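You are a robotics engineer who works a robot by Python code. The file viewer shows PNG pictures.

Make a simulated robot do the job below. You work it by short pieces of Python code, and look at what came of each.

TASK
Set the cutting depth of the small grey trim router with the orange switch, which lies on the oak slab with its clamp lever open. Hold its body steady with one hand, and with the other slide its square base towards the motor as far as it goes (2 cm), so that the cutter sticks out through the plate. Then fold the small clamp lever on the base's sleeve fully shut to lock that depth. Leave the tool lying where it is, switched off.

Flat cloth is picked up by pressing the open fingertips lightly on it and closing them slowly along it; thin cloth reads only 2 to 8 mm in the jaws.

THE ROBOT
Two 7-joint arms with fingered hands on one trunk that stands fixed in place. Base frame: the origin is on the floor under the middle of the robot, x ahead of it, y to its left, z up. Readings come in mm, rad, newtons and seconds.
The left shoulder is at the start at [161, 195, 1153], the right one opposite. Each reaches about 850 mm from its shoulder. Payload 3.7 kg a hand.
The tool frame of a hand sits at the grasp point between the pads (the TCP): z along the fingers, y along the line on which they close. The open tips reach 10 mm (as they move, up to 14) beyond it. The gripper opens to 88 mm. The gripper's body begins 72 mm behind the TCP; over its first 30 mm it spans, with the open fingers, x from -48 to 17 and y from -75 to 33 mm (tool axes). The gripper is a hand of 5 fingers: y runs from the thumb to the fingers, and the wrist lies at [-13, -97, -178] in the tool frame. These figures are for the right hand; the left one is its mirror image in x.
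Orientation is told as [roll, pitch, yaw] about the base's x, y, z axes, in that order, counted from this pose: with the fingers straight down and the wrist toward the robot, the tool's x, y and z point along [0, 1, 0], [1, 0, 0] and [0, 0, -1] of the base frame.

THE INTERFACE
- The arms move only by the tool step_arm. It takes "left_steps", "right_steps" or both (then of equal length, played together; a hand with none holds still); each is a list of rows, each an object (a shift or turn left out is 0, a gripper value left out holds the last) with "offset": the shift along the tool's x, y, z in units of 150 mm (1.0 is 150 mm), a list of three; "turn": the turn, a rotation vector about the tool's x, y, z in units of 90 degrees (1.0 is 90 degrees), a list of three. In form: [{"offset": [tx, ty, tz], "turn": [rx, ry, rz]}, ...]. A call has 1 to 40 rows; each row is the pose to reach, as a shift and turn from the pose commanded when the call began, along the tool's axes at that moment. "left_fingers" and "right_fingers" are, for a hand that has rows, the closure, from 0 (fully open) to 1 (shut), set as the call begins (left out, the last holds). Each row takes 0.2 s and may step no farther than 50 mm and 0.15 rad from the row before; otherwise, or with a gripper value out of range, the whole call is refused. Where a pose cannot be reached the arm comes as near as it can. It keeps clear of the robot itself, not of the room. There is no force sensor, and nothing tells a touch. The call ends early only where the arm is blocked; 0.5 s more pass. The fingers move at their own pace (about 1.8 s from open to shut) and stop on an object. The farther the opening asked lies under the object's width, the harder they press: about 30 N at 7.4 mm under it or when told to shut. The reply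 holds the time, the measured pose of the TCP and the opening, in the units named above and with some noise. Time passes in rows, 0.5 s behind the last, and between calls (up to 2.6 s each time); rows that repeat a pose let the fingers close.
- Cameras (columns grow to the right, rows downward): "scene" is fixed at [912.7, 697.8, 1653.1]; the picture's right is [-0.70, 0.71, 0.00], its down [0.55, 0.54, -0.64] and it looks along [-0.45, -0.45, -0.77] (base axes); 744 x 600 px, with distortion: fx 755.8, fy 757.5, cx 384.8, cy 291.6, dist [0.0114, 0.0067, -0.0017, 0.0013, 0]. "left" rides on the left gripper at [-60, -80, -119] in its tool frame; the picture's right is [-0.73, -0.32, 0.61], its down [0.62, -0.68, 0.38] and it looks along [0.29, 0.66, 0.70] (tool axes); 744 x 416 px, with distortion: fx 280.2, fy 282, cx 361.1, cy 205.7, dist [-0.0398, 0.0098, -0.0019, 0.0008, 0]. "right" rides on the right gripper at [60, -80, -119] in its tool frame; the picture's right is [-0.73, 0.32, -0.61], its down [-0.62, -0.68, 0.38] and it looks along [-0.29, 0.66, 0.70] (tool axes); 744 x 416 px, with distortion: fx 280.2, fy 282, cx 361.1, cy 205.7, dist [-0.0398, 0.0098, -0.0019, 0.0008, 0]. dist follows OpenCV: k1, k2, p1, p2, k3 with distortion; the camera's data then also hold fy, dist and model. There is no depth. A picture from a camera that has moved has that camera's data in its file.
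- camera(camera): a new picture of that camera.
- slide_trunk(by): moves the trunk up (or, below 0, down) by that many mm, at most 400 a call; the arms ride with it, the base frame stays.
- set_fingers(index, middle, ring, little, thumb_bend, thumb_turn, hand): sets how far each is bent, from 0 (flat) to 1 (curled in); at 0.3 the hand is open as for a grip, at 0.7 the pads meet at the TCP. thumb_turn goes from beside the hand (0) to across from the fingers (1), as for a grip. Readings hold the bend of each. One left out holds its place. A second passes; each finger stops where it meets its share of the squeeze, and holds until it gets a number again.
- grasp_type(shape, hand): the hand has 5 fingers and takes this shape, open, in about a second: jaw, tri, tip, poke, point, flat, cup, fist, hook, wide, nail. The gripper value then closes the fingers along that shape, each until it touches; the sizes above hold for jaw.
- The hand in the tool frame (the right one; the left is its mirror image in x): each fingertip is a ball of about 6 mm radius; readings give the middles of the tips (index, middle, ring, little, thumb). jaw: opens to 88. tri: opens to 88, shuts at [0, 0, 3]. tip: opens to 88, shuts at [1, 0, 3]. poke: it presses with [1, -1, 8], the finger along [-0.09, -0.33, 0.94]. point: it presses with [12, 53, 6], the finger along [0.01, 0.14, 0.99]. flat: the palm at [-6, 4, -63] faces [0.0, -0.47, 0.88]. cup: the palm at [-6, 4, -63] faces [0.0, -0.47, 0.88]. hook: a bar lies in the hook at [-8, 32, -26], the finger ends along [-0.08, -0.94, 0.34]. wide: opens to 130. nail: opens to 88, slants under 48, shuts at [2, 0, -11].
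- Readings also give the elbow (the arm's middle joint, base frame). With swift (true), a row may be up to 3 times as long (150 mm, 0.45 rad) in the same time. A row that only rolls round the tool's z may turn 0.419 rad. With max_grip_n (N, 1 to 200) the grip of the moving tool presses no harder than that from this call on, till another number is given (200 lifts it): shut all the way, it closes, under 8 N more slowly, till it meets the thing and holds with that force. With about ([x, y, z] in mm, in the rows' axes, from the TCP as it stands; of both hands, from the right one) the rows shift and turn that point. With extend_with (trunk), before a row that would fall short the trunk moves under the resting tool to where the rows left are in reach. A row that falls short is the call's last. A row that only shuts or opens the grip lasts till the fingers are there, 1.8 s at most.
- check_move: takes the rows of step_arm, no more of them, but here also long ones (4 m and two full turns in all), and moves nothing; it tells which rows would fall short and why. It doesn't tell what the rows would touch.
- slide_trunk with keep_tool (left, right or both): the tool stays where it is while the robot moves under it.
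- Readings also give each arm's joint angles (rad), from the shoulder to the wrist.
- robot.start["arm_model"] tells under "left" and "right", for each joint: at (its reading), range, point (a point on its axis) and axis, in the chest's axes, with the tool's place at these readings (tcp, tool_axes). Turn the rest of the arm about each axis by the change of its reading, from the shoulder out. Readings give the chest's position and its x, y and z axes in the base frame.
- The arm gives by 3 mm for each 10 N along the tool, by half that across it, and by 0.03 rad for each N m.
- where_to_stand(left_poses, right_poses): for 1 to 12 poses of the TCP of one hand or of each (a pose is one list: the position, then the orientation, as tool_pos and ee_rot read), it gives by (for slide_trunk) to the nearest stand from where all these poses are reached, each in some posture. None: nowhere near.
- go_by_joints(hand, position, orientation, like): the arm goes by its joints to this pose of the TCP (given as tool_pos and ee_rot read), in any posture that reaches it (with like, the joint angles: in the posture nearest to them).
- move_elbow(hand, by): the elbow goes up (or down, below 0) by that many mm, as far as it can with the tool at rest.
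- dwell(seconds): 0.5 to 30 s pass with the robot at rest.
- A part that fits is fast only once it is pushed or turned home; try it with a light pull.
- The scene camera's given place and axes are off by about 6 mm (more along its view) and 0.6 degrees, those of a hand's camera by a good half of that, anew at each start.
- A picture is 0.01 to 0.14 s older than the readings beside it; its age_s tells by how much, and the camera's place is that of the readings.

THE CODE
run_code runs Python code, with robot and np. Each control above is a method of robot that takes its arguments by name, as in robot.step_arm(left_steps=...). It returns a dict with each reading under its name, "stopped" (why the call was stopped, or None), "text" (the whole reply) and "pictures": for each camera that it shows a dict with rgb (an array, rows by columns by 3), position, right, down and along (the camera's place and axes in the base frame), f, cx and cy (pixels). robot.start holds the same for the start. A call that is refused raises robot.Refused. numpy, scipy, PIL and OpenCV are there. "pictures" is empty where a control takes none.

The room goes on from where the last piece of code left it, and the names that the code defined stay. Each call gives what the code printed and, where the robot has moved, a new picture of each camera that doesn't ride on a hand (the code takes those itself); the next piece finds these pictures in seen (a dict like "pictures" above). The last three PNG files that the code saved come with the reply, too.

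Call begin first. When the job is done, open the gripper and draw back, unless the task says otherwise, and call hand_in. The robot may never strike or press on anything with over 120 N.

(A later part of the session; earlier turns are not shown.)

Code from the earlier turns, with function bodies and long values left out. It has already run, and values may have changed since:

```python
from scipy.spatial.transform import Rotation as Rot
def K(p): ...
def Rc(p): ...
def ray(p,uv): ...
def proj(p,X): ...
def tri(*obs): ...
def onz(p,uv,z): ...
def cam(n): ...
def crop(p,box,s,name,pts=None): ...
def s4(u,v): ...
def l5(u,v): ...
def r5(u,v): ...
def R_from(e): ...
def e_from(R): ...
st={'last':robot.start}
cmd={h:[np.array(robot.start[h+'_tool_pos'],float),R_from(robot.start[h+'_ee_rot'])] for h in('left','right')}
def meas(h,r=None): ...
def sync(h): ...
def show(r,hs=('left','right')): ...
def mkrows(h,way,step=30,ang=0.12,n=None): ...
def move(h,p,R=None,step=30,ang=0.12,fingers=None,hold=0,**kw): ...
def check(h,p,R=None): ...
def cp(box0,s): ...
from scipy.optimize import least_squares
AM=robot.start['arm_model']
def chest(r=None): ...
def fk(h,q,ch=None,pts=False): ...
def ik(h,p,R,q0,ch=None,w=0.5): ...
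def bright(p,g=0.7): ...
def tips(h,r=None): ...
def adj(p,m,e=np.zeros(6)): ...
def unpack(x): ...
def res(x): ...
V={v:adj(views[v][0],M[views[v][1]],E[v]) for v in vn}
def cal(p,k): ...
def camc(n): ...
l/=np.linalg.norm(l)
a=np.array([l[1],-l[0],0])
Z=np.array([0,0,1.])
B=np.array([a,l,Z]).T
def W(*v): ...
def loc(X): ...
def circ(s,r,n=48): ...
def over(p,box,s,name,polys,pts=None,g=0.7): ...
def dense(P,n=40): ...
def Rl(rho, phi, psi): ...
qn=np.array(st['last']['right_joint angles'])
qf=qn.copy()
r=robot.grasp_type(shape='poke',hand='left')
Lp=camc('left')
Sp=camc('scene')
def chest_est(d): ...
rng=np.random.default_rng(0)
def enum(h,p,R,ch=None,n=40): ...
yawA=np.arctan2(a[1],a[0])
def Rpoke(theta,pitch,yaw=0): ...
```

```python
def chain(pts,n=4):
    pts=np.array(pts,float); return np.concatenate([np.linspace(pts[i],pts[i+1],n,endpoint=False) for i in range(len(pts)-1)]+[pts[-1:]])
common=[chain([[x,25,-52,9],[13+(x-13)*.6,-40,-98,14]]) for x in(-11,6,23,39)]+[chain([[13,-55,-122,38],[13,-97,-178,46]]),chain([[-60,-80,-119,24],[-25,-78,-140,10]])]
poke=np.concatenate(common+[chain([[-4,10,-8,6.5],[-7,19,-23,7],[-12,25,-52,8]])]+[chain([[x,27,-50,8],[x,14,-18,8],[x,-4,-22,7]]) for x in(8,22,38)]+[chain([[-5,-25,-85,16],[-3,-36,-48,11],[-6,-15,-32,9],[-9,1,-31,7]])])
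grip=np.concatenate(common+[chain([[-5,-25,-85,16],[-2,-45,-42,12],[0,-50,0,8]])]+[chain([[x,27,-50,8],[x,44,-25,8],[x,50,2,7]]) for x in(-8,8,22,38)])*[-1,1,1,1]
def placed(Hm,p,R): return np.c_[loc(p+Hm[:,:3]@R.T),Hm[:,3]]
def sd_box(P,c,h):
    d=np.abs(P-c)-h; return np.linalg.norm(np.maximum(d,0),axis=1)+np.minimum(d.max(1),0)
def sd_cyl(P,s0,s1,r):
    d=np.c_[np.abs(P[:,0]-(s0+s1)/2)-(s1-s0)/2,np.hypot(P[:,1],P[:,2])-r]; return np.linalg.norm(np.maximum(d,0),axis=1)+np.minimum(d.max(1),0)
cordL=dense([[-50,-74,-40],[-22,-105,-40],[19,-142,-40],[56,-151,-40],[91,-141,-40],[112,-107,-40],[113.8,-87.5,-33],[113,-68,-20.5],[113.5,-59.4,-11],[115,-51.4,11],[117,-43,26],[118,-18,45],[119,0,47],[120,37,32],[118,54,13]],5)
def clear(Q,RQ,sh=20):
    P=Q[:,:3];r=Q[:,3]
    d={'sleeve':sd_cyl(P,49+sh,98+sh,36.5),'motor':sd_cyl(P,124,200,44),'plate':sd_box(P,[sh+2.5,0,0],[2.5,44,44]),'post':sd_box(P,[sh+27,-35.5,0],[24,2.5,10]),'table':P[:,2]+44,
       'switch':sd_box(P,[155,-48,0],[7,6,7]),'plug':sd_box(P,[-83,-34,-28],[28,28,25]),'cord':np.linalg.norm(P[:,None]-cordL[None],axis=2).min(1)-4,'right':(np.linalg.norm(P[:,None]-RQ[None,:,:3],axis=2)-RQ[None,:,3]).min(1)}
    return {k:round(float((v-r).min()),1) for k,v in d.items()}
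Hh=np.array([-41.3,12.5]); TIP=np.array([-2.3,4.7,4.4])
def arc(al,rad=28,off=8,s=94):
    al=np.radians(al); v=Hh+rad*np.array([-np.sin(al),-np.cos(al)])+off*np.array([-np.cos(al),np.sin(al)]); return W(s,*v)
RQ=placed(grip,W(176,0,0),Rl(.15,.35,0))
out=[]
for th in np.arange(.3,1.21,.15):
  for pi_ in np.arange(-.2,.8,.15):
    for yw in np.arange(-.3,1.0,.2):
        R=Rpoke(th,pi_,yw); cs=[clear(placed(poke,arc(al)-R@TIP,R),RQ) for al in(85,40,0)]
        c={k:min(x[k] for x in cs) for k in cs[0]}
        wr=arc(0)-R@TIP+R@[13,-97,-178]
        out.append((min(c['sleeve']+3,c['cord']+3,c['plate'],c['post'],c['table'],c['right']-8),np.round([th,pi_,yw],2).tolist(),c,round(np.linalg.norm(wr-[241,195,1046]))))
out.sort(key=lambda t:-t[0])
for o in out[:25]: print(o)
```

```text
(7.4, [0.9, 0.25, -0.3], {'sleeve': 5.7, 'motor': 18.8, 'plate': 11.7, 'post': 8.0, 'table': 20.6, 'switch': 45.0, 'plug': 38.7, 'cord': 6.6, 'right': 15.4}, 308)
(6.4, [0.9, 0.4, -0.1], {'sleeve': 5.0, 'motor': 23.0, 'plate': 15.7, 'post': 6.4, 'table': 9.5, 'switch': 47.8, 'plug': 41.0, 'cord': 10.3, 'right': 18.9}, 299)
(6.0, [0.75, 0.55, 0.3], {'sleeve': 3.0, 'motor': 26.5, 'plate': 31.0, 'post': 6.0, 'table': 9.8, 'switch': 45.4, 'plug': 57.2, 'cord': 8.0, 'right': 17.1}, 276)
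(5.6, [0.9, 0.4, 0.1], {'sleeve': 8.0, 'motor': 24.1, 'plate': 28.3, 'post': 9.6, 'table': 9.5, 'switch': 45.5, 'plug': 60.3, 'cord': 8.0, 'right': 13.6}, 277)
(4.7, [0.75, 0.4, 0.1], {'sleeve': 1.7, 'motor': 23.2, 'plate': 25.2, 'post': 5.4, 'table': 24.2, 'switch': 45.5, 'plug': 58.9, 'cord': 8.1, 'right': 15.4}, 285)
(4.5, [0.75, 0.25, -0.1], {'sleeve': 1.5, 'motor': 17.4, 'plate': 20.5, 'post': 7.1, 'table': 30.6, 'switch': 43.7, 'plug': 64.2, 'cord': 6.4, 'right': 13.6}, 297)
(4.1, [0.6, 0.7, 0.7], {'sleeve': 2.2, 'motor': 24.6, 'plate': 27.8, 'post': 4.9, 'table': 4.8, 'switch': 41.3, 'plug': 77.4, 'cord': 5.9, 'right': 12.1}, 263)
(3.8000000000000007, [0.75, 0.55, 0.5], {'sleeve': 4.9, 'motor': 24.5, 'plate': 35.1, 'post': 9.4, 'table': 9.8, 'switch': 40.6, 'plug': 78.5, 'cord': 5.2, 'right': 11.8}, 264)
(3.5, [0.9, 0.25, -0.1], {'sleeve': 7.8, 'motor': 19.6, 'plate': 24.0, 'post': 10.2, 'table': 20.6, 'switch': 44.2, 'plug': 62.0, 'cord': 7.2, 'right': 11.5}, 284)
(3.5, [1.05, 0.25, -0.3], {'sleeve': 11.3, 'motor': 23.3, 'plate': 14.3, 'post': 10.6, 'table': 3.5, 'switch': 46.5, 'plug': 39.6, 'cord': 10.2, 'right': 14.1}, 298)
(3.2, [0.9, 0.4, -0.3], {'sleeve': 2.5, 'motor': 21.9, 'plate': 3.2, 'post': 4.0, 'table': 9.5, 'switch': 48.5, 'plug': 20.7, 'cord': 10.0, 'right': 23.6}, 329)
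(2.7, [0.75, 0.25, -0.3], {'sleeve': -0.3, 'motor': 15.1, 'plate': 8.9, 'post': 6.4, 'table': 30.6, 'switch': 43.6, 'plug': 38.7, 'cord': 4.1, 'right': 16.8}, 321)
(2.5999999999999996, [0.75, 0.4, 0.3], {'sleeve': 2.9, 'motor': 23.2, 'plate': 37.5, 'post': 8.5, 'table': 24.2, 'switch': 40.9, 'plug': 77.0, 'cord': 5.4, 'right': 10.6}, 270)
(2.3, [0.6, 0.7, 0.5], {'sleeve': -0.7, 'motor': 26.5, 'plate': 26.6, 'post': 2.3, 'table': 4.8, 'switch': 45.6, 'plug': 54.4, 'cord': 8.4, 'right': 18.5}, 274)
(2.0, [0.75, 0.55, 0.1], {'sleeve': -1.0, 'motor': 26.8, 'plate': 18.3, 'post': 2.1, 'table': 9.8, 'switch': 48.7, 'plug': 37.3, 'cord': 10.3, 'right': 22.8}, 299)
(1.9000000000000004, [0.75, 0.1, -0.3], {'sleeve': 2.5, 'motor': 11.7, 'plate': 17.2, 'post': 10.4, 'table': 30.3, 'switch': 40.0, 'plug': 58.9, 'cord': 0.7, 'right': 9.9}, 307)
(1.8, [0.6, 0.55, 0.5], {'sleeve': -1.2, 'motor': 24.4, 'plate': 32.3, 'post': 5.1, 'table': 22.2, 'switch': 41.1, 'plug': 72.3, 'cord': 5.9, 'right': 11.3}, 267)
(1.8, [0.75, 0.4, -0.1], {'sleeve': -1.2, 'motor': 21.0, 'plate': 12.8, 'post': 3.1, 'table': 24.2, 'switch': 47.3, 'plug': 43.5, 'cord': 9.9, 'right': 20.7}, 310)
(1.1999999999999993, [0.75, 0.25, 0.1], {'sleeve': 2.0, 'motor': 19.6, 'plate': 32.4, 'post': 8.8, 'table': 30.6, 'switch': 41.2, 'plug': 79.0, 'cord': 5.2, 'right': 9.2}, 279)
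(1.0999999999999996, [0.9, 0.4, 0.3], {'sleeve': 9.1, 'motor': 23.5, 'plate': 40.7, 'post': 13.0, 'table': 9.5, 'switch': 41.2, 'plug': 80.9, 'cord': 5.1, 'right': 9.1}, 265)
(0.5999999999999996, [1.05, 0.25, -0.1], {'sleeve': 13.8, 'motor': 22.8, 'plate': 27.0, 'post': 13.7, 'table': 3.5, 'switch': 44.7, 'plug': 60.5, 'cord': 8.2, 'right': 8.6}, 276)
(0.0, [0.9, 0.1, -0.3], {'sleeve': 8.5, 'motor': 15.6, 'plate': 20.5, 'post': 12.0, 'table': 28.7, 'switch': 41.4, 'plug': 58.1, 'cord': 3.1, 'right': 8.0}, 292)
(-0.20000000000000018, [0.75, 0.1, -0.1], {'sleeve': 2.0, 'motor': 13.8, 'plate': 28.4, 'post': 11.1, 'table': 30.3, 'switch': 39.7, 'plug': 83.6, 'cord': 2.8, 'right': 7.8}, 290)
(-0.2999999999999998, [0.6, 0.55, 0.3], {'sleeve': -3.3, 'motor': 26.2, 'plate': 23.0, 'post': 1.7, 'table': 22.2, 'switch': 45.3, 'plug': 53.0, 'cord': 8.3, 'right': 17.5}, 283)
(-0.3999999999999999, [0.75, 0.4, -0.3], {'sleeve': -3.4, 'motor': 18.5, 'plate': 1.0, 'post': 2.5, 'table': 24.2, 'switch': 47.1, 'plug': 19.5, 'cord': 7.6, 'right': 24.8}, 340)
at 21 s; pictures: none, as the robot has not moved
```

```python
def ikm(h,p,R,q0,ch=None):
    rg=np.array(AM[h]['range'])
    def f(q):
        pp,RR=fk(h,q,ch); mg=np.minimum(q-rg[:,0],rg[:,1]-q)
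        return np.r_[pp-p,200*Rot.from_matrix(RR@R.T).as_rotvec(),.1*(q-q0),5*np.maximum(0,.25-mg)]
    s=least_squares(f,q0); e=f(s.x); q=s.x
    return q,round(np.linalg.norm(e[:3]),1),round(float(np.min(np.minimum(q-rg[:,0],rg[:,1]-q))),2)
for d in (0,25):
  for rho,phi,psi in [(0.1,.35,0),(.1,.45,0),(.15,.45,0),(.15,.45,-.1),(.2,.45,-.1),(.15,.55,0)]:
    R=Rl(rho,phi,psi); p=W(179,0,0)
    for q0 in(qn,qf):
        q,e1,mg=ikm('right',p,R,q0,chest_est(d)); P=fk('right',q,chest_est(d),pts=True)[2]
        print(d,(rho,phi,psi),np.round(q,2).tolist(),e1,mg,'elb',P[3],'wr',P[5],'cam',loc(p+R@[60,-80,-119]))
  R=Rpoke(.88,.3,-.2)
  for al in(85,0):
    for q0 in([1.13,2.18,-0.68,2.3,-0.15,-0.48,1.33],[1.2,2.25,-0.65,2.3,2.6,0.5,-1.6]):
        q,e1,mg=ikm('left',arc(al)-R@TIP,R,np.array(q0),chest_est(d)); print('  left',al,np.round(q,2).tolist(),e1,mg,fk('left',q,chest_est(d),pts=True)[2][3])
```

```text
0 (0.1, 0.35, 0) [2.22, -0.39, -1.58, 0.75, -1.58, 0.53, -3.08] 0.1 -0.08 elb [ 537.3  -41.1 1026.2] wr [ 692.6  225.4 1013.2] cam [ 131.2 -117.8   89.4]
0 (0.1, 0.35, 0) [2.21, -0.39, -1.57, 0.75, 1.55, -0.54, 0.05] 0.0 0.01 elb [ 537.1  -40.8 1024.6] wr [ 692.9  225.4 1013.2] cam [ 131.2 -117.8   89.4]
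0 (0.1, 0.45, 0) [2.24, -0.33, -1.69, 0.86, -1.61, 0.36, -2.96] 0.1 0.04 elb [ 545.8  -58.3 1029.3] wr [686.7 214.5 997.5] cam [ 131.2 -126.1   77.2]
0 (0.1, 0.45, 0) [2.17, -0.33, -1.57, 0.86, 1.42, -0.43, 0.16] 0.0 0.07 elb [ 544.8  -59.1 1013. ] wr [687.  214.5 997.5] cam [ 131.2 -126.1   77.2]
0 (0.15, 0.45, 0) [2.17, -0.33, -1.57, 0.82, -1.57, 0.43, -3.11] 0.1 -0.11 elb [ 544.3  -58.1 1012.2] wr [694.7 211.  995.9] cam [ 137.5 -127.1   79.2]
0 (0.15, 0.45, 0) [2.17, -0.33, -1.57, 0.82, 1.58, -0.42, 0.03] 0.0 0.07 elb [ 544.2  -57.8 1012.5] wr [695.1 211.  995.9] cam [ 137.5 -127.1   79.2]
0 (0.15, 0.45, -0.1) [2.17, -0.32, -1.57, 0.9, -1.92, 0.44, -2.72] 0.0 0.08 elb [ 545.9  -61.9 1011.3] wr [679.1 216.2 995.9] cam [ 125.  -122.3   79.2]
0 (0.15, 0.45, -0.1) [2.17, -0.32, -1.57, 0.9, 1.22, -0.44, 0.42] 0.0 0.08 elb [ 545.9  -61.9 1011.3] wr [679.2 216.1 995.9] cam [ 125.  -122.3   79.2]
0 (0.2, 0.45, -0.1) [2.23, -0.32, -1.68, 0.87, -1.67, 0.36, -2.81] 0.0 0.08 elb [ 547.   -61.4 1025.5] wr [686.7 212.1 994. ] cam [ 131.2 -123.8   81. ]
0 (0.2, 0.45, -0.1) [2.17, -0.32, -1.57, 0.87, 1.37, -0.42, 0.3] 0.0 0.08 elb [ 545.9  -62.1 1010.5] wr [686.8 212.1 994. ] cam [ 131.2 -123.8   81. ]
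0 (0.15, 0.55, 0) [2.19, -0.29, -1.67, 0.9, -1.58, 0.25, -3.02] 0.1 -0.02 elb [ 550.2  -71.5 1014.3] wr [689.6 201.7 979.1] cam [ 137.5 -134.4   66.1]
0 (0.15, 0.55, 0) [2.37, -0.34, -2.0, 0.9, -0.7, 0.08, 2.76] 0.0 0.07 elb [ 546.5  -59.4 1060. ] wr [690.  201.7 979.1] cam [ 137.5 -134.4   66.1]
  left 85 [0.97, 2.02, -0.71, 2.44, -0.37, -0.47, 1.17] 0.0 0.07 [ 230.5  502.9 1175.8]
  left 85 [0.84, 2.1, -0.64, 2.44, 2.61, 0.51, -1.76] 0.0 0.07 [ 246.3  490.6 1202. ]
  left 0 [1.0, 1.91, -0.8, 2.35, -0.47, -0.44, 1.16] 0.0 0.16 [ 235.8  515.6 1140.4]
  left 0 [0.85, 1.97, -0.7, 2.35, 2.56, 0.48, -1.82] 0.0 0.16 [ 248.6  509.  1160.4]
25 (0.1, 0.35, 0) [2.38, -0.35, -1.63, 0.87, -1.6, 0.53, -2.92] 0.1 0.05 elb [ 559.8  -53.  1024. ] wr [ 692.7  225.4 1013.2] cam [ 131.2 -117.8   89.4]
25 (0.1, 0.35, 0) [2.34, -0.35, -1.57, 0.87, 1.47, -0.57, 0.21] 0.0 0.05 elb [ 559.9  -53.2 1015.3] wr [ 693.   225.4 1013.2] cam [ 131.2 -117.8   89.4]
25 (0.1, 0.45, 0) [2.36, -0.3, -1.66, 0.97, -1.76, 0.41, -2.78] 0.0 0.1 elb [ 566.9  -69.2 1017.9] wr [686.9 214.5 997.5] cam [ 131.2 -126.1   77.2]
25 (0.1, 0.45, 0) [2.3, -0.29, -1.57, 0.97, 1.31, -0.47, 0.33] 0.0 0.11 elb [ 566.7  -69.7 1003.8] wr [687.1 214.5 997.5] cam [ 131.2 -126.1   77.2]
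25 (0.15, 0.45, 0) [2.35, -0.3, -1.66, 0.94, -1.6, 0.4, -2.91] 0.1 0.1 elb [ 566.9  -69.2 1016.3] wr [694.9 211.  995.9] cam [ 137.5 -127.1   79.2]
25 (0.15, 0.45, 0) [2.3, -0.29, -1.57, 0.94, 1.45, -0.45, 0.22] 0.0 0.11 elb [ 566.6  -69.6 1002.9] wr [695.1 211.  995.9] cam [ 137.5 -127.1   79.2]
25 (0.15, 0.45, -0.1) [2.3, -0.29, -1.57, 1.01, -2.0, 0.49, -2.58] 0.0 0.11 elb [ 567.4  -71.5 1002.3] wr [679.1 216.2 995.9] cam [ 125.  -122.3   79.2]
25 (0.15, 0.45, -0.1) [2.3, -0.29, -1.57, 1.01, 1.15, -0.49, 0.57] 0.0 0.11 elb [ 567.4  -71.5 1002.3] wr [679.2 216.1 996. ] cam [ 125.  -122.3   79.2]
25 (0.2, 0.45, -0.1) [2.3, -0.28, -1.57, 0.99, -1.88, 0.46, -2.66] 0.0 0.12 elb [ 567.7  -72.7 1001.1] wr [686.7 212.1 994. ] cam [ 131.2 -123.8   81. ]
25 (0.2, 0.45, -0.1) [2.3, -0.28, -1.57, 0.99, 1.27, -0.46, 0.48] 0.0 0.12 elb [ 567.7  -72.7 1001.1] wr [686.8 212.1 994. ] cam [ 131.2 -123.8   81. ]
25 (0.15, 0.55, 0) [2.31, -0.25, -1.64, 1.02, -1.81, 0.3, -2.76] 0.0 0.15 elb [ 571.5  -82.4 1002.7] wr [689.9 201.7 979.1] cam [ 137.5 -134.4   66.1]
25 (0.15, 0.55, 0) [2.26, -0.25, -1.57, 1.02, 1.29, -0.35, 0.34] 0.0 0.15 elb [570.7 -82.8 990.2] wr [690.  201.7 979.1] cam [ 137.5 -134.4   66.1]
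  left 85 [1.14, 2.13, -0.75, 2.5, -0.39, -0.42, 1.26] 0.0 0.02 [ 223.4  487.9 1177.4]
  left 85 [1.04, 2.19, -0.71, 2.5, 2.61, 0.46, -1.71] 0.0 0.02 [ 235.   477.3 1197.6]
  left 0 [1.14, 2.02, -0.84, 2.41, -0.49, -0.41, 1.24] 0.0 0.1 [ 232.8  504.2 1144.5]
  left 0 [1.02, 2.08, -0.77, 2.41, 2.52, 0.46, -1.73] 0.0 0.1 [ 245.6  496.2 1164.5]
at 21 s; pictures: none, as the robot has not moved
```

```python
r=robot.grasp_type(shape='jaw',hand='left'); show(r,('left',))
RP=R_from([0,0,yawA])
q0=np.array(r['left_joint angles'])
pT=W(-20,-8,170)
qT,e1,mg=ikm('left',pT,RP,np.array([1.1,2.2,-0.7,1.99,-0.5,0.9,2.3])); print(np.round(qT,2).tolist(),e1,mg)
for t in np.linspace(0,1,9):
    p,R,P=fk('left',q0+(qT-q0)*t,pts=True); print(round(t,2),'tcp',p,'elb',P[3],'wr',P[5],'cam',p+R@[-60,-80,-119])
```

```text
t 22.1 stopped None
  left [469.3, 500.9, 1120.5] [0.001, 0.001, -0.001] w 77.5 err [-0.7  0.9  0.5] elbow [142.6, 509.8, 1093.7]
[1.14, 2.31, -0.51, 1.82, -0.46, 0.95, 2.33] 0.0 0.26
0.0 tcp [ 467.4  500.2 1121. ] elb [ 141.1  509.5 1092.4] wr [ 370.6  512.6 1298.9] cam [ 387.4  440.1 1240. ]
0.12 tcp [ 574.7  520.8 1098.8] elb [ 185.2  523.8 1057.8] wr [ 432.1  524.2 1243.1] cam [ 479.3  453.2 1201.2]
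0.25 tcp [ 675.2  504.9 1109.7] elb [ 235.4  529.  1048.3] wr [ 497.9  500.6 1208.3] cam [ 560.2  432.7 1185.3]
0.38 tcp [ 749.6  450.8 1147.2] elb [ 279.8  526.4 1063.7] wr [ 551.9  458.5 1192.6] cam [ 613.4  386.5 1185.7]
0.5 tcp [ 783.5  371.8 1183.1] elb [ 308.   518.  1098.8] wr [ 586.1  418.5 1188.6] cam [ 632.4  335.6 1186.1]
0.62 tcp [ 777.5  302.3 1184.9] elb [ 313.1  505.5 1145.2] wr [ 599.2  399.  1191.2] cam [ 622.4  308.2 1176.1]
0.75 tcp [ 741.9  287.6 1145.5] elb [ 292.1  490.1 1192.7] wr [ 590.5  411.1 1200.1] cam [ 591.8  323.7 1163. ]
0.88 tcp [ 675.7  349.9 1091.5] elb [ 246.   472.  1230.7] wr [ 553.9  454.5 1215.5] cam [ 539.8  377.7 1161.5]
1.0 tcp [ 559.7  460.7 1051.4] elb [ 179.8  450.7 1249.5] wr [ 480.5  517.9 1229.3] cam [ 460.8  446.1 1170.4]
at 22 s; pictures: scene
```

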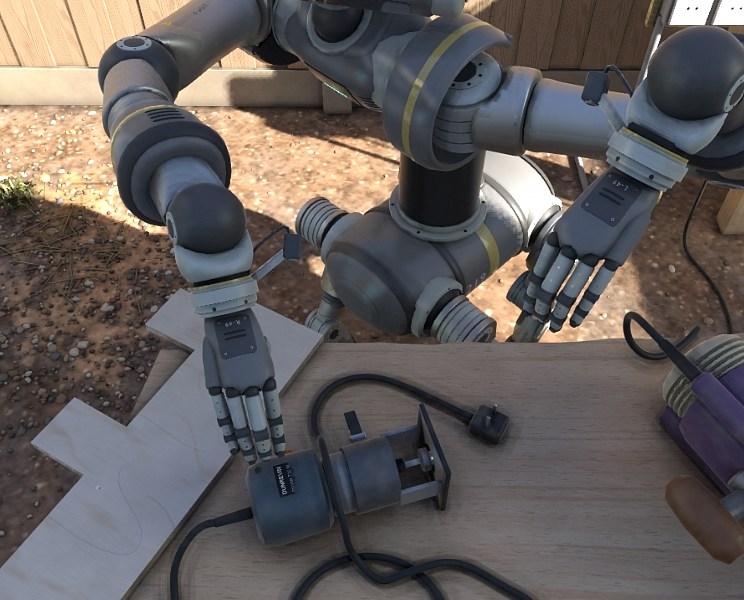

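```python
move('right',[700,300,1010],R_from([0,-0.2,1.05]))
move('right',[740,110,1020],R_from([0,-0.25,0.7]))
def gobj(h,q):
    p,R=fk(h,q); r=robot.go_by_joints(hand=h,position=p.tolist(),orientation=e_from(R).tolist(),like=[float(x) for x in q]); cmd[h]=[p,R]; show(r,(h,)); print(r[h+'_joint angles']); return r
qM=np.array([0.3,1.65,0.9,2.0,1.0,-0.8,0.9])
for qa,qb in((q0,qM),(qM,qT)):
  for t in np.linspace(0,1,5):
    p,R,P=fk('left',qa+(qb-qa)*t,pts=True); print(round(t,2),'tcp',p,'elb',P[3],'wr',P[5],'cam',p+R@[-60,-80,-119])
```

```text
t 23.2 stopped None
  right [699.3, 298.9, 1010.0] [0.003, -0.202, 1.053] w 87.7 err [-0.7 -1.1  0. ] elbow [557.3, -110.0, 1121.3]
t 25.2 stopped None
  right [738.7, 110.4, 1021.5] [0.0, -0.247, 0.7] w 87.7 err [-1.3  0.4  1.5] elbow [555.0, -284.0, 1137.1]
0.0 tcp [ 467.2  500.5 1121.2] elb [ 140.9  509.8 1092.4] wr [ 370.2  513.  1299.1] cam [ 387.1  440.4 1240.1]
0.25 tcp [ 545.4  507.2 1087.9] elb [ 176.8  522.7 1052.3] wr [ 417.8  519.1 1245.2] cam [ 454.7  445.4 1197.9]
0.5 tcp [ 626.   484.7 1084.5] elb [ 221.3  528.6 1038.6] wr [ 471.4  491.9 1215.8] cam [ 520.6  419.7 1178.6]
0.75 tcp [ 691.   443.7 1108.8] elb [ 259.7  528.9 1050.7] wr [ 513.4  447.9 1206.9] cam [ 569.2  376.6 1178.2]
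1.0 tcp [ 729.2  399.1 1146.5] elb [ 280.1  525.1 1081.7] wr [ 535.9  406.8 1207.8] cam [ 593.2  334.5 1185.2]
0.0 tcp [ 729.2  399.1 1146.5] elb [ 280.1  525.1 1081.7] wr [ 535.9  406.8 1207.8] cam [ 593.2  334.5 1185.2]
0.25 tcp [ 759.6  346.7 1193.6] elb [ 287.9  514.4 1132.1] wr [ 562.3  392.7 1204.4] cam [ 608.4  311.1 1189.5]
0.5 tcp [ 742.9  311.1 1178.3] elb [ 272.3  498.3 1181.7] wr [ 566.6  408.  1205.3] cam [ 587.8  320.6 1174.8]
0.75 tcp [ 683.   349.3 1111.5] elb [ 234.9  477.2 1223.1] wr [ 542.6  453.4 1214.5] cam [ 538.4  373.8 1162.8]
1.0 tcp [ 559.5  461.  1051.7] elb [ 179.5  451.1 1249.5] wr [ 480.2  518.2 1229.5] cam [ 460.5  446.4 1170.6]
at 25 s; pictures: scene
```

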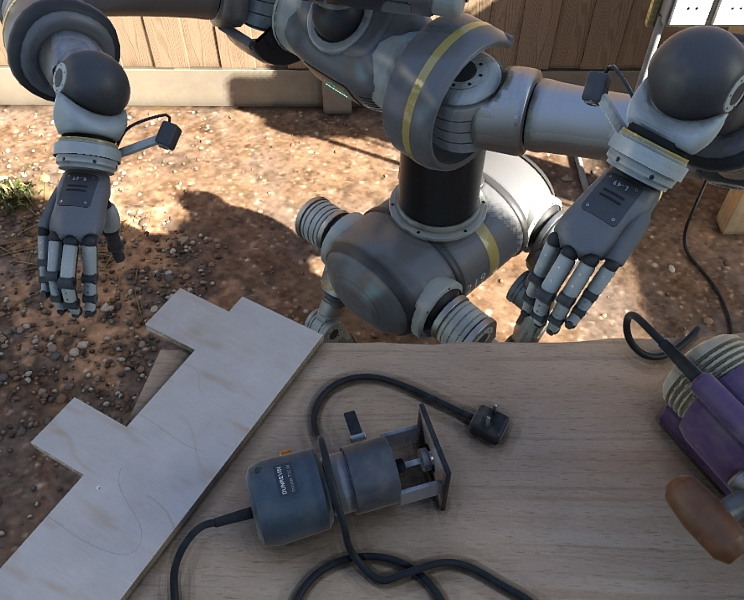

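```python
try:
    gobj('left',qM)
    gobj('left',qT)
except robot.Refused as e: print('refused',e)
```

```text
refused it found no way there; nothing moved
at 27 s; pictures: scene
```

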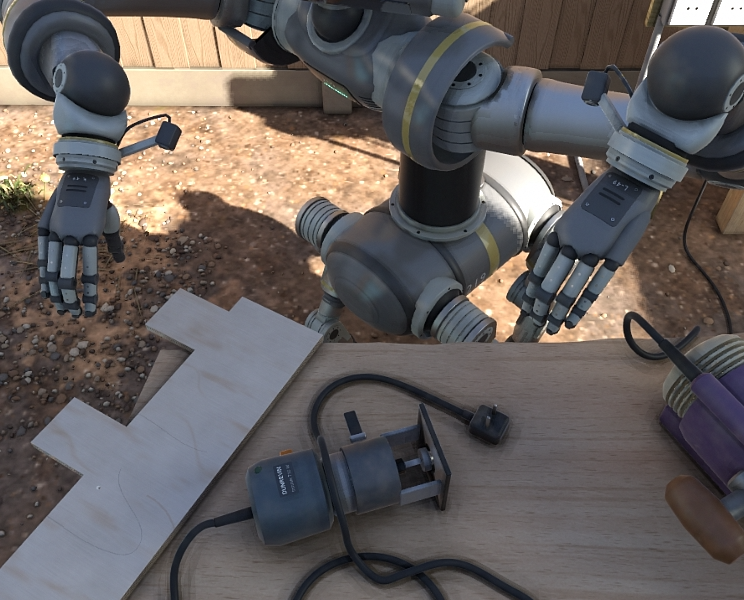

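```python
r=robot.move_elbow(hand='left',by=-35); show(r,('left',)); print(r['left_joint angles'])
q0=np.array(r['left_joint angles'])
def path(h,qa,qb,n=5):
  for t in np.linspace(0,1,n):
    p,R,P=fk(h,qa+(qb-qa)*t,pts=True); print(round(t,2),'tcp',p,'elb',P[3],'wr',P[5],'cam',p+R@[-60 if h=='left' else 60,-80,-119])
qM1,e1,mg=ikm('left',np.array([520,500,1090.]),R_from([0,0,-0.2]),np.array([1.6,1.9,-0.2,1.9,2.0,-1.4,-0.1])); print(np.round(qM1,2).tolist(),e1,mg)
path('left',q0,qM1)
try: gobj('left',qM1)
except robot.Refused as e: print('refused',e)
```

```text
t 30.6 stopped None
  left [469.4, 500.5, 1119.7] [0.0, 0.001, -0.001] w 80.7 err [-0.6  0.5 -0.3] elbow [174.3, 523.8, 1061.7]
[-0.775, 1.307, 2.409, 1.876, 1.794, -1.787, 0.127]
[1.73, 2.01, -0.54, 1.8, 2.07, -1.36, -0.19] 0.0 0.56
0.0 tcp [ 469.   499.9 1119.8] elb [ 176.1  521.1 1059.4] wr [ 372.2  512.3 1297.7] cam [ 389.1  439.8 1238.8]
0.25 tcp [ 545.5  441.  1089. ] elb [ 243.1  528.7 1044.2] wr [ 458.3  497.7 1263.4] cam [ 452.5  418.3 1211.5]
0.5 tcp [ 584.6  393.7 1096.3] elb [ 275.2  524.1 1088.4] wr [ 509.3  450.8 1275.9] cam [ 489.5  378.  1218.2]
0.75 tcp [ 576.8  417.1 1106.9] elb [ 238.6  514.6 1137.9] wr [ 499.7  453.8 1291. ] cam [ 483.3  385.6 1227. ]
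1.0 tcp [ 520.  500. 1090.] elb [ 152.   502.7 1131.7] wr [ 427.6  531.6 1267.9] cam [ 429.7  457.1 1209. ]
t 36.1 stopped None
  left [520.3, 500.7, 1089.0] [0.001, 0.0, -0.198] w 80.7 err [ 0.3  0.7 -1. ] elbow [151.5, 501.1, 1134.8]
[1.716, 2.005, -0.545, 1.805, 2.063, -1.346, -0.188]
at 36 s; pictures: scene
```

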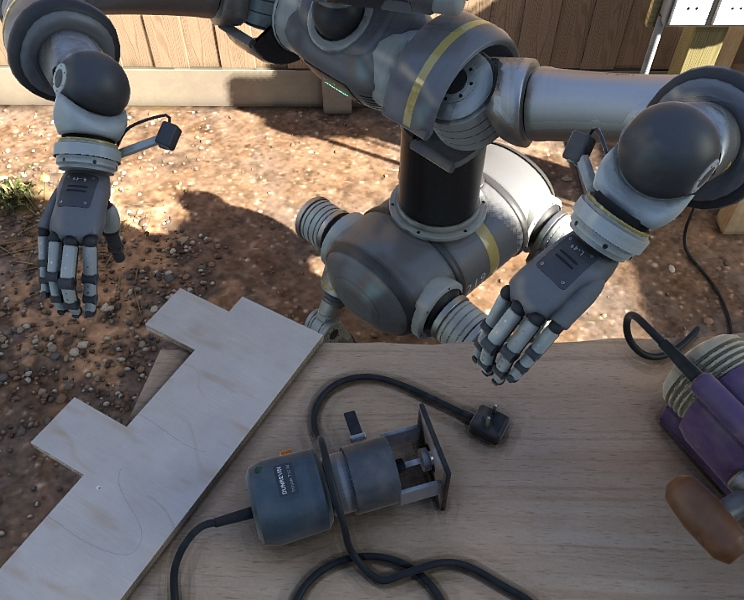

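```python
q0=np.array(st['last']['left_joint angles'])
qT,e1,mg=ikm('left',W(-30,-8,170),RP,np.array([1.3,2.15,-0.6,1.9,-0.6,1.0,2.5])); print(np.round(qT,2).tolist(),e1,mg)
qM2=(q0+qT)/2; qM2[5]=0.3
path('left',q0,qM2);path('left',qM2,qT)
try:
    gobj('left',qM2); gobj('left',qT)
except robot.Refused as e: print('refused',e)
```

```text
[1.28, 2.2, -0.51, 1.83, -0.64, 1.04, 2.46] 0.0 0.37
0.0 tcp [ 520.8  500.9 1089.5] elb [ 150.9  504.2 1135.5] wr [ 428.6  532.7 1267.5] cam [ 430.7  458.1 1208.7]
0.25 tcp [ 585.7  558.5 1131. ] elb [ 149.9  501.  1144.8] wr [ 433.6  532.2 1262.7] cam [ 481.5  471.9 1207.1]
0.5 tcp [ 626.9  580.5 1200.3] elb [ 149.8  497.7 1154.4] wr [ 438.6  531.5 1258. ] cam [ 510.1  480.3 1222.1]
0.75 tcp [ 646.   546.7 1260.2] elb [ 150.4  494.1 1164.3] wr [ 443.8  530.6 1253.3] cam [ 513.7  469.4 1233.9]
1.0 tcp [ 642.5  472.6 1271.6] elb [ 152.   490.4 1174.3] wr [ 449.1  529.5 1248.7] cam [ 495.5  449.6 1226.8]
0.0 tcp [ 642.5  472.6 1271.6] elb [ 152.   490.4 1174.3] wr [ 449.1  529.5 1248.7] cam [ 495.5  449.6 1226.8]
0.25 tcp [ 636.1  438.6 1230. ] elb [ 154.4  486.6 1184.4] wr [ 454.5  528.1 1243.9] cam [ 482.1  444.1 1209.5]
0.5 tcp [ 619.5  422.2 1169.3] elb [ 157.8  482.5 1194.6] wr [ 460.1  526.5 1239.2] cam [ 467.4  443.9 1192.9]
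0.75 tcp [ 590.5  431.4 1104.3] elb [ 162.   478.3 1204.7] wr [ 465.8  524.7 1234.3] cam [ 456.   447.1 1180.5]
1.0 tcp [ 550.9  465.4 1051.4] elb [ 167.2  473.9 1214.6] wr [ 471.7  522.7 1229.3] cam [ 452.   450.8 1170.4]
t 41.0 stopped None
  left [643.4, 472.0, 1271.7] [0.587, -1.137, -0.735] w 80.7 err [ 0.9 -0.6  0.1] elbow [150.7, 489.2, 1176.7]
[1.496, 2.098, -0.527, 1.813, 0.703, 0.295, 1.138]
t 43.6 stopped None
  left [549.5, 465.4, 1052.9] [0.002, -0.003, -0.499] w 80.7 err [-1.   0.2  0.3] elbow [166.2, 466.9, 1222.8]
[1.255, 2.231, -0.522, 1.824, -0.599, 1.019, 2.424]
at 44 s; pictures: scene
```

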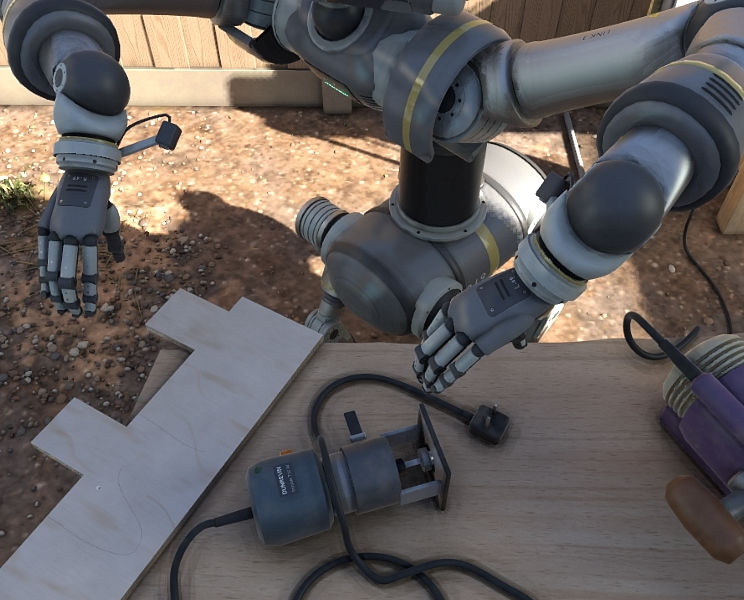

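```python
r=robot.slide_trunk(by=-20,keep_tool='both'); show(r); print(r['chest position'],r['chest axes'])
r=robot.grasp_type(shape='wide',hand='right'); show(r,('right',)); print(r['right_fingertips'],r['right_bend'])
RG=Rl(.1,.42,0); PG=W(179,0,0)+2*RG[:,2]
pre=PG-RG[:,2]*70+Z*35
check('right',pre,RG)
move('right',pre,RG)
print(st['last']['right_joint angles'],st['last']['right_fingertips'])
check('right',PG,RG)
```

```text
t 46.8 stopped None
  left [551.4, 465.6, 1053.6] [0.004, -0.004, -0.499] w 80.7 err [0.9 0.4 1. ] elbow [168.6, 459.8, 1209.4]
  right [738.6, 108.3, 1023.3] [0.0, -0.25, 0.701] w 87.7 err [-1.4 -1.7  3.3] elbow [558.2, -284.9, 1130.8]
[240.1, 1.4, 1039.6] [[0.7135, 0.0, -0.7007], [0.0, 1.0, 0.0], [0.7007, 0.0, 0.7135]]
t 47.8 stopped None
  right [738.4, 110.2, 1021.0] [0.0, -0.246, 0.702] w 128.0 err [-1.6  0.2  1. ] elbow [558.2, -284.9, 1130.8]
[[5.0, 68.6, -10.2], [-8.5, 70.2, -9.9], [-23.1, 68.6, -12.0], [-38.0, 64.9, -30.2], [-2.1, -70.3, -11.8]] [0.16, 0.16, 0.14, 0.01, 0.0, 1.0]
every row is in reach
right fingertips at the last pose, as now bent (base frame): [[754.0, 399.0, 1020.0], [767.0, 393.0, 1018.0], [779.0, 386.0, 1020.0], [788.0, 368.0, 1031.0], [699.0, 283.0, 962.0]]
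t 50.1 stopped None
  right [728.6, 344.7, 979.1] [0.103, -0.417, 1.075] w 129.6 err [-2.6 -0.6  0.9] elbow [572.6, -95.4, 1071.2]
[2.498, -0.202, -1.508, 1.103, -1.686, 0.613, -2.78] [[5.3, 71.2, -11.6], [-8.3, 70.5, -11.7], [-23.2, 71.1, -15.0], [-38.1, 66.3, -32.4], [0.1, -70.9, -12.8]]
every row is in reach
right fingertips at the last pose, as now bent (base frame): [[762.0, 428.0, 922.0], [774.0, 422.0, 920.0], [787.0, 414.0, 922.0], [796.0, 397.0, 934.0], [704.0, 311.0, 864.0]]
at 50 s; pictures: scene
```

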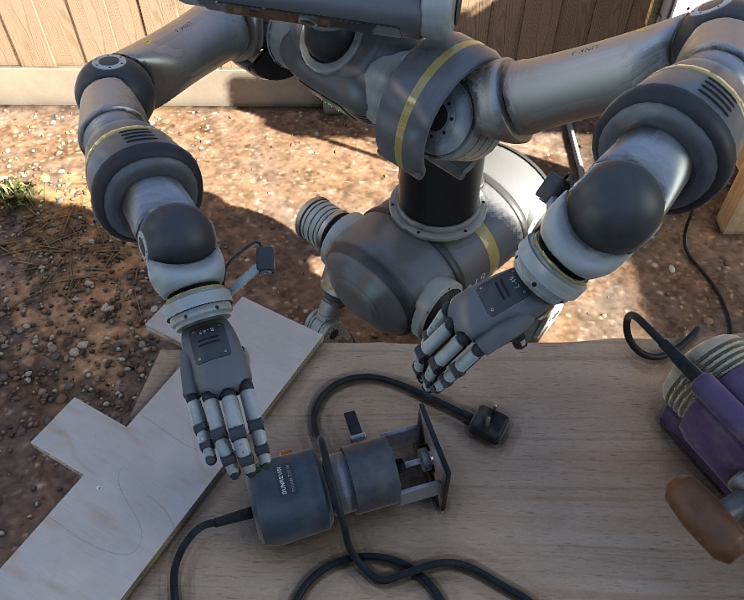

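```python
move('right',PG-RG[:,2]*60,RG,step=15)
move('right',PG-RG[:,2]*35,RG,step=10)
print(loc(tips('right')))
def model(sh=0):
    pl=np.array([W(sh,y,z) for y,z in[(-44,-44),(-44,44),(44,44),(44,-44),(-44,-44)]])
    return [pl,circ(49+sh,36.3),circ(98+sh,36.3),circ(130,44),circ(183,44)]
Ra=camc('right'); over(Ra,(0,0,520,416),2.8,'r.png',model(),tips('right'))
La=camc('left'); over(La,(300,0,744,300),3,'l.png',model(),tips('right'))
```

```text
t 53.4 stopped None
  right [730.3, 349.1, 936.5] [0.101, -0.418, 1.074] w 129.6 err [-2.  -0.3  2.4] elbow [573.6, -95.7, 1046.3]
t 54.4 stopped None
  right [732.9, 359.3, 913.5] [0.101, -0.42, 1.072] w 129.6 err [-2.  -0.2  2.1] elbow [569.7, -81.7, 1032.0]
[[176.6  45.6  72.1]
 [190.1  45.5  70.7]
 [205.3  45.3  72.5]
 [221.8  34.4  85. ]
 [181.7 -84.4  14.8]]
at 55 s; pictures: scene, r.png, l.png
```

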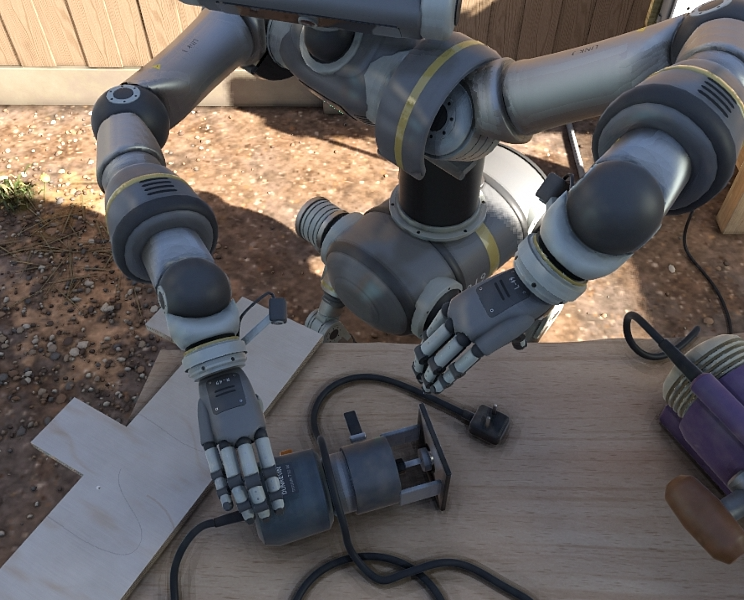

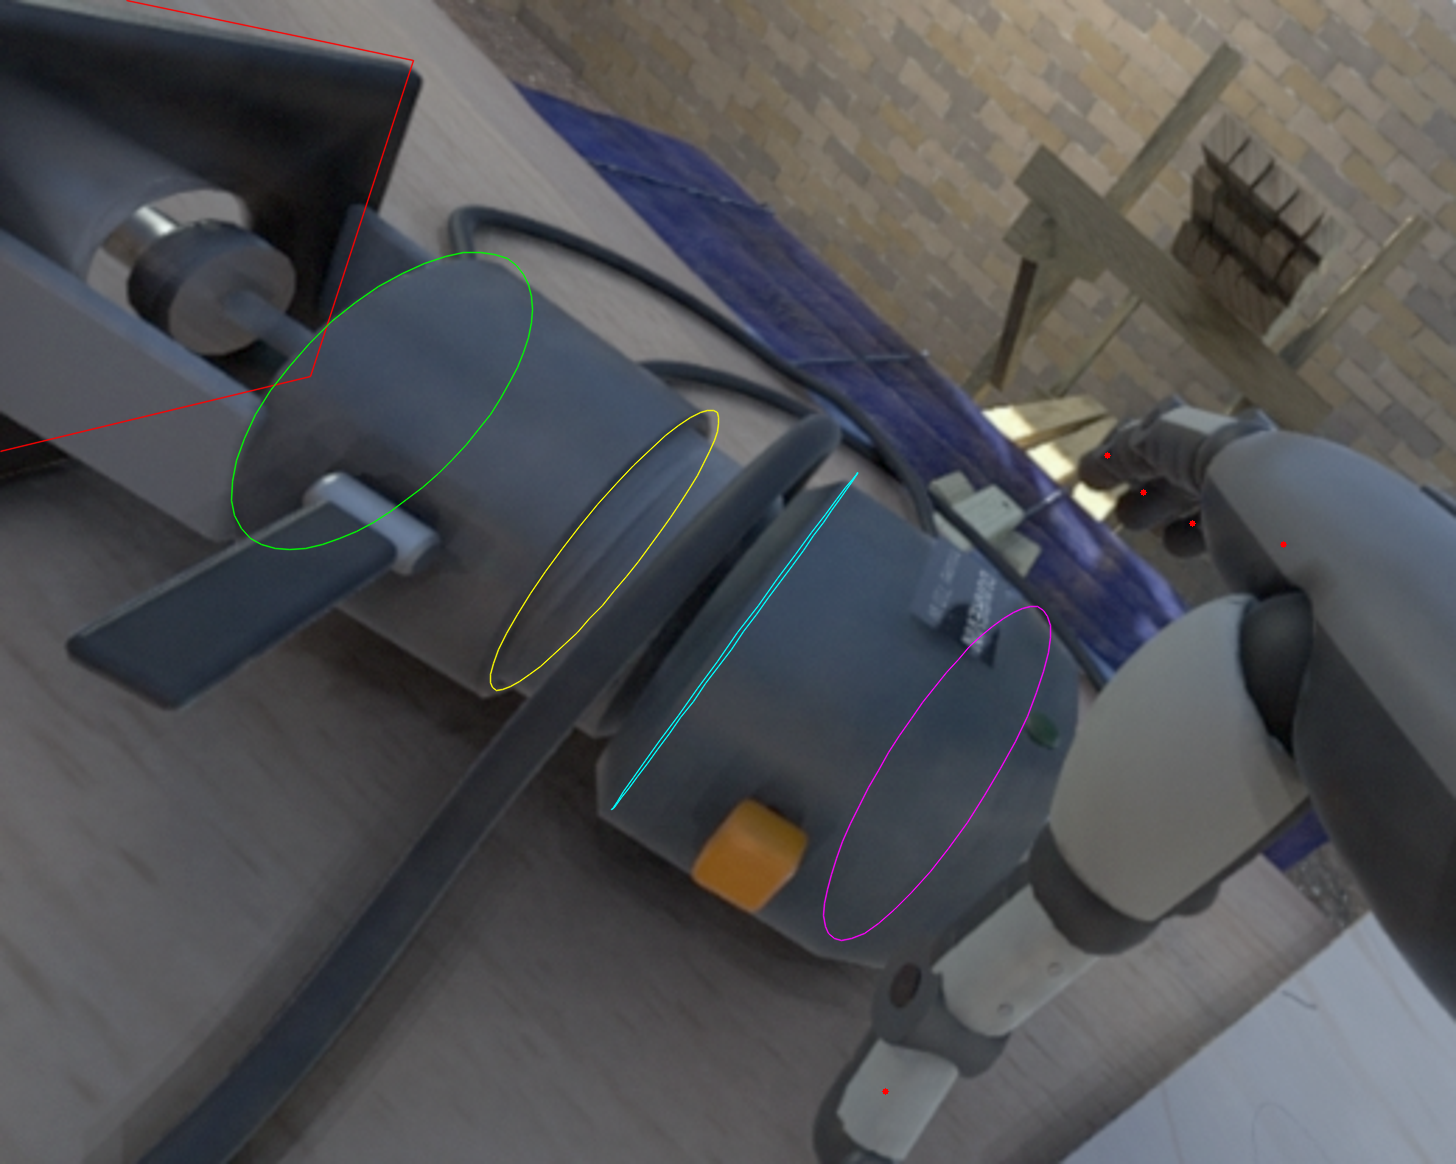

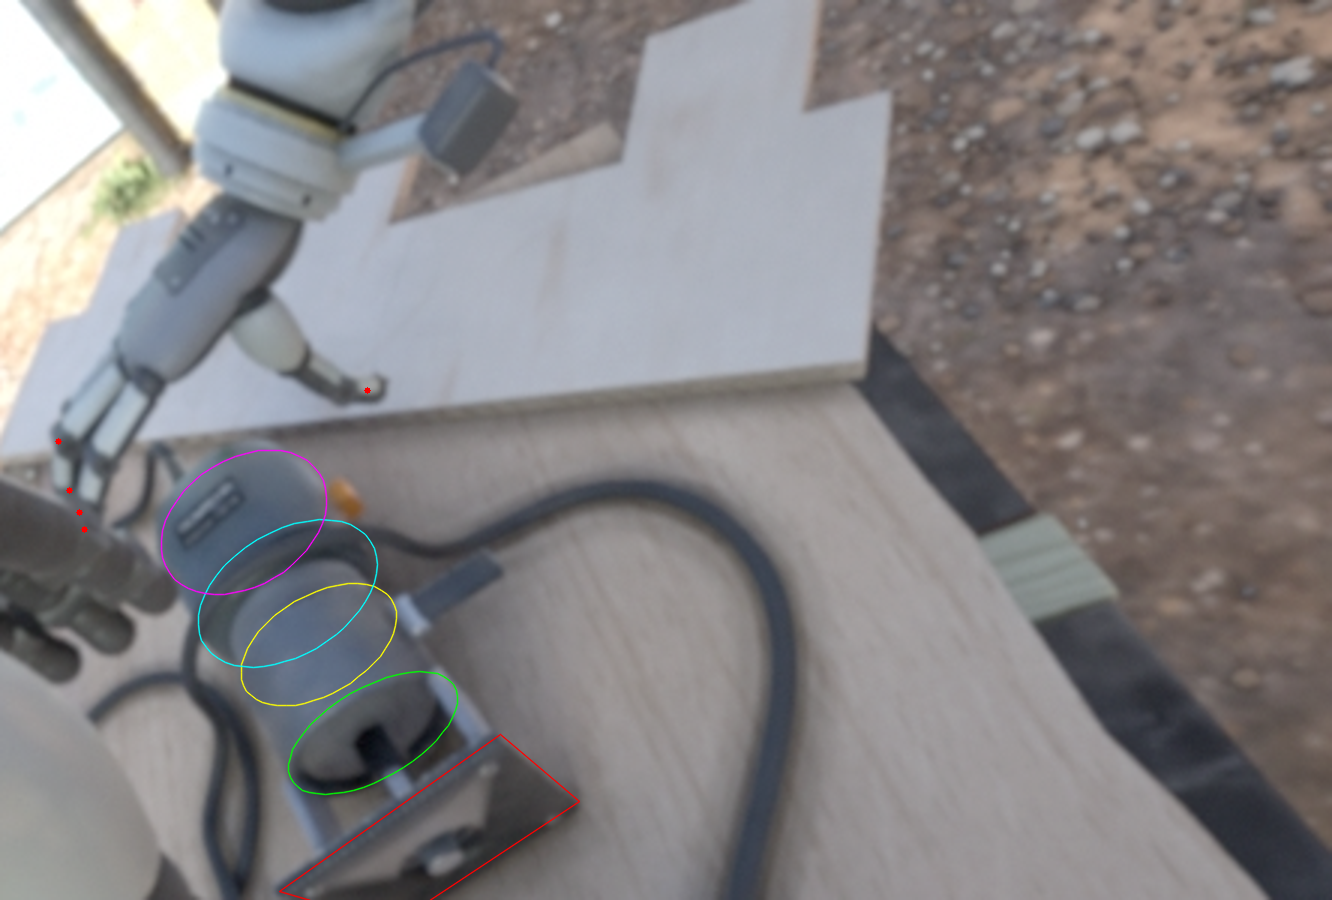

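```python
PG=W(178,1,-1)
move('right',PG-RG[:,2]*15,RG,step=7)
move('right',PG-RG[:,2]*4,RG,step=4)
print(loc(tips('right')),st['last']['right_bend'])
Ra=camc('right'); over(Ra,(0,0,520,416),2.8,'r.png',model(),tips('right'))
La=camc('left'); over(La,(300,0,600,300),4,'l.png',model(),tips('right'))
```

```text
t 58.4 stopped None
  right [735.5, 367.7, 896.6] [0.101, -0.42, 1.072] w 129.6 err [-0.9 -0.4  2.5] elbow [568.2, -69.7, 1021.1]
t 59.6 stopped None
  right [736.3, 372.8, 884.9] [0.101, -0.42, 1.072] w 129.6 err [-1.3  0.3  0.8] elbow [562.4, -66.7, 1015.7]
[[173.1  59.1  43.5]
 [186.7  58.9  42.1]
 [201.8  58.7  43.9]
 [218.4  47.9  56.4]
 [178.2 -70.9 -13.8]] [0.13, 0.15, 0.12, 0.0, 0.0, 1.0]
at 61 s; pictures: scene, r.png, l.png
```

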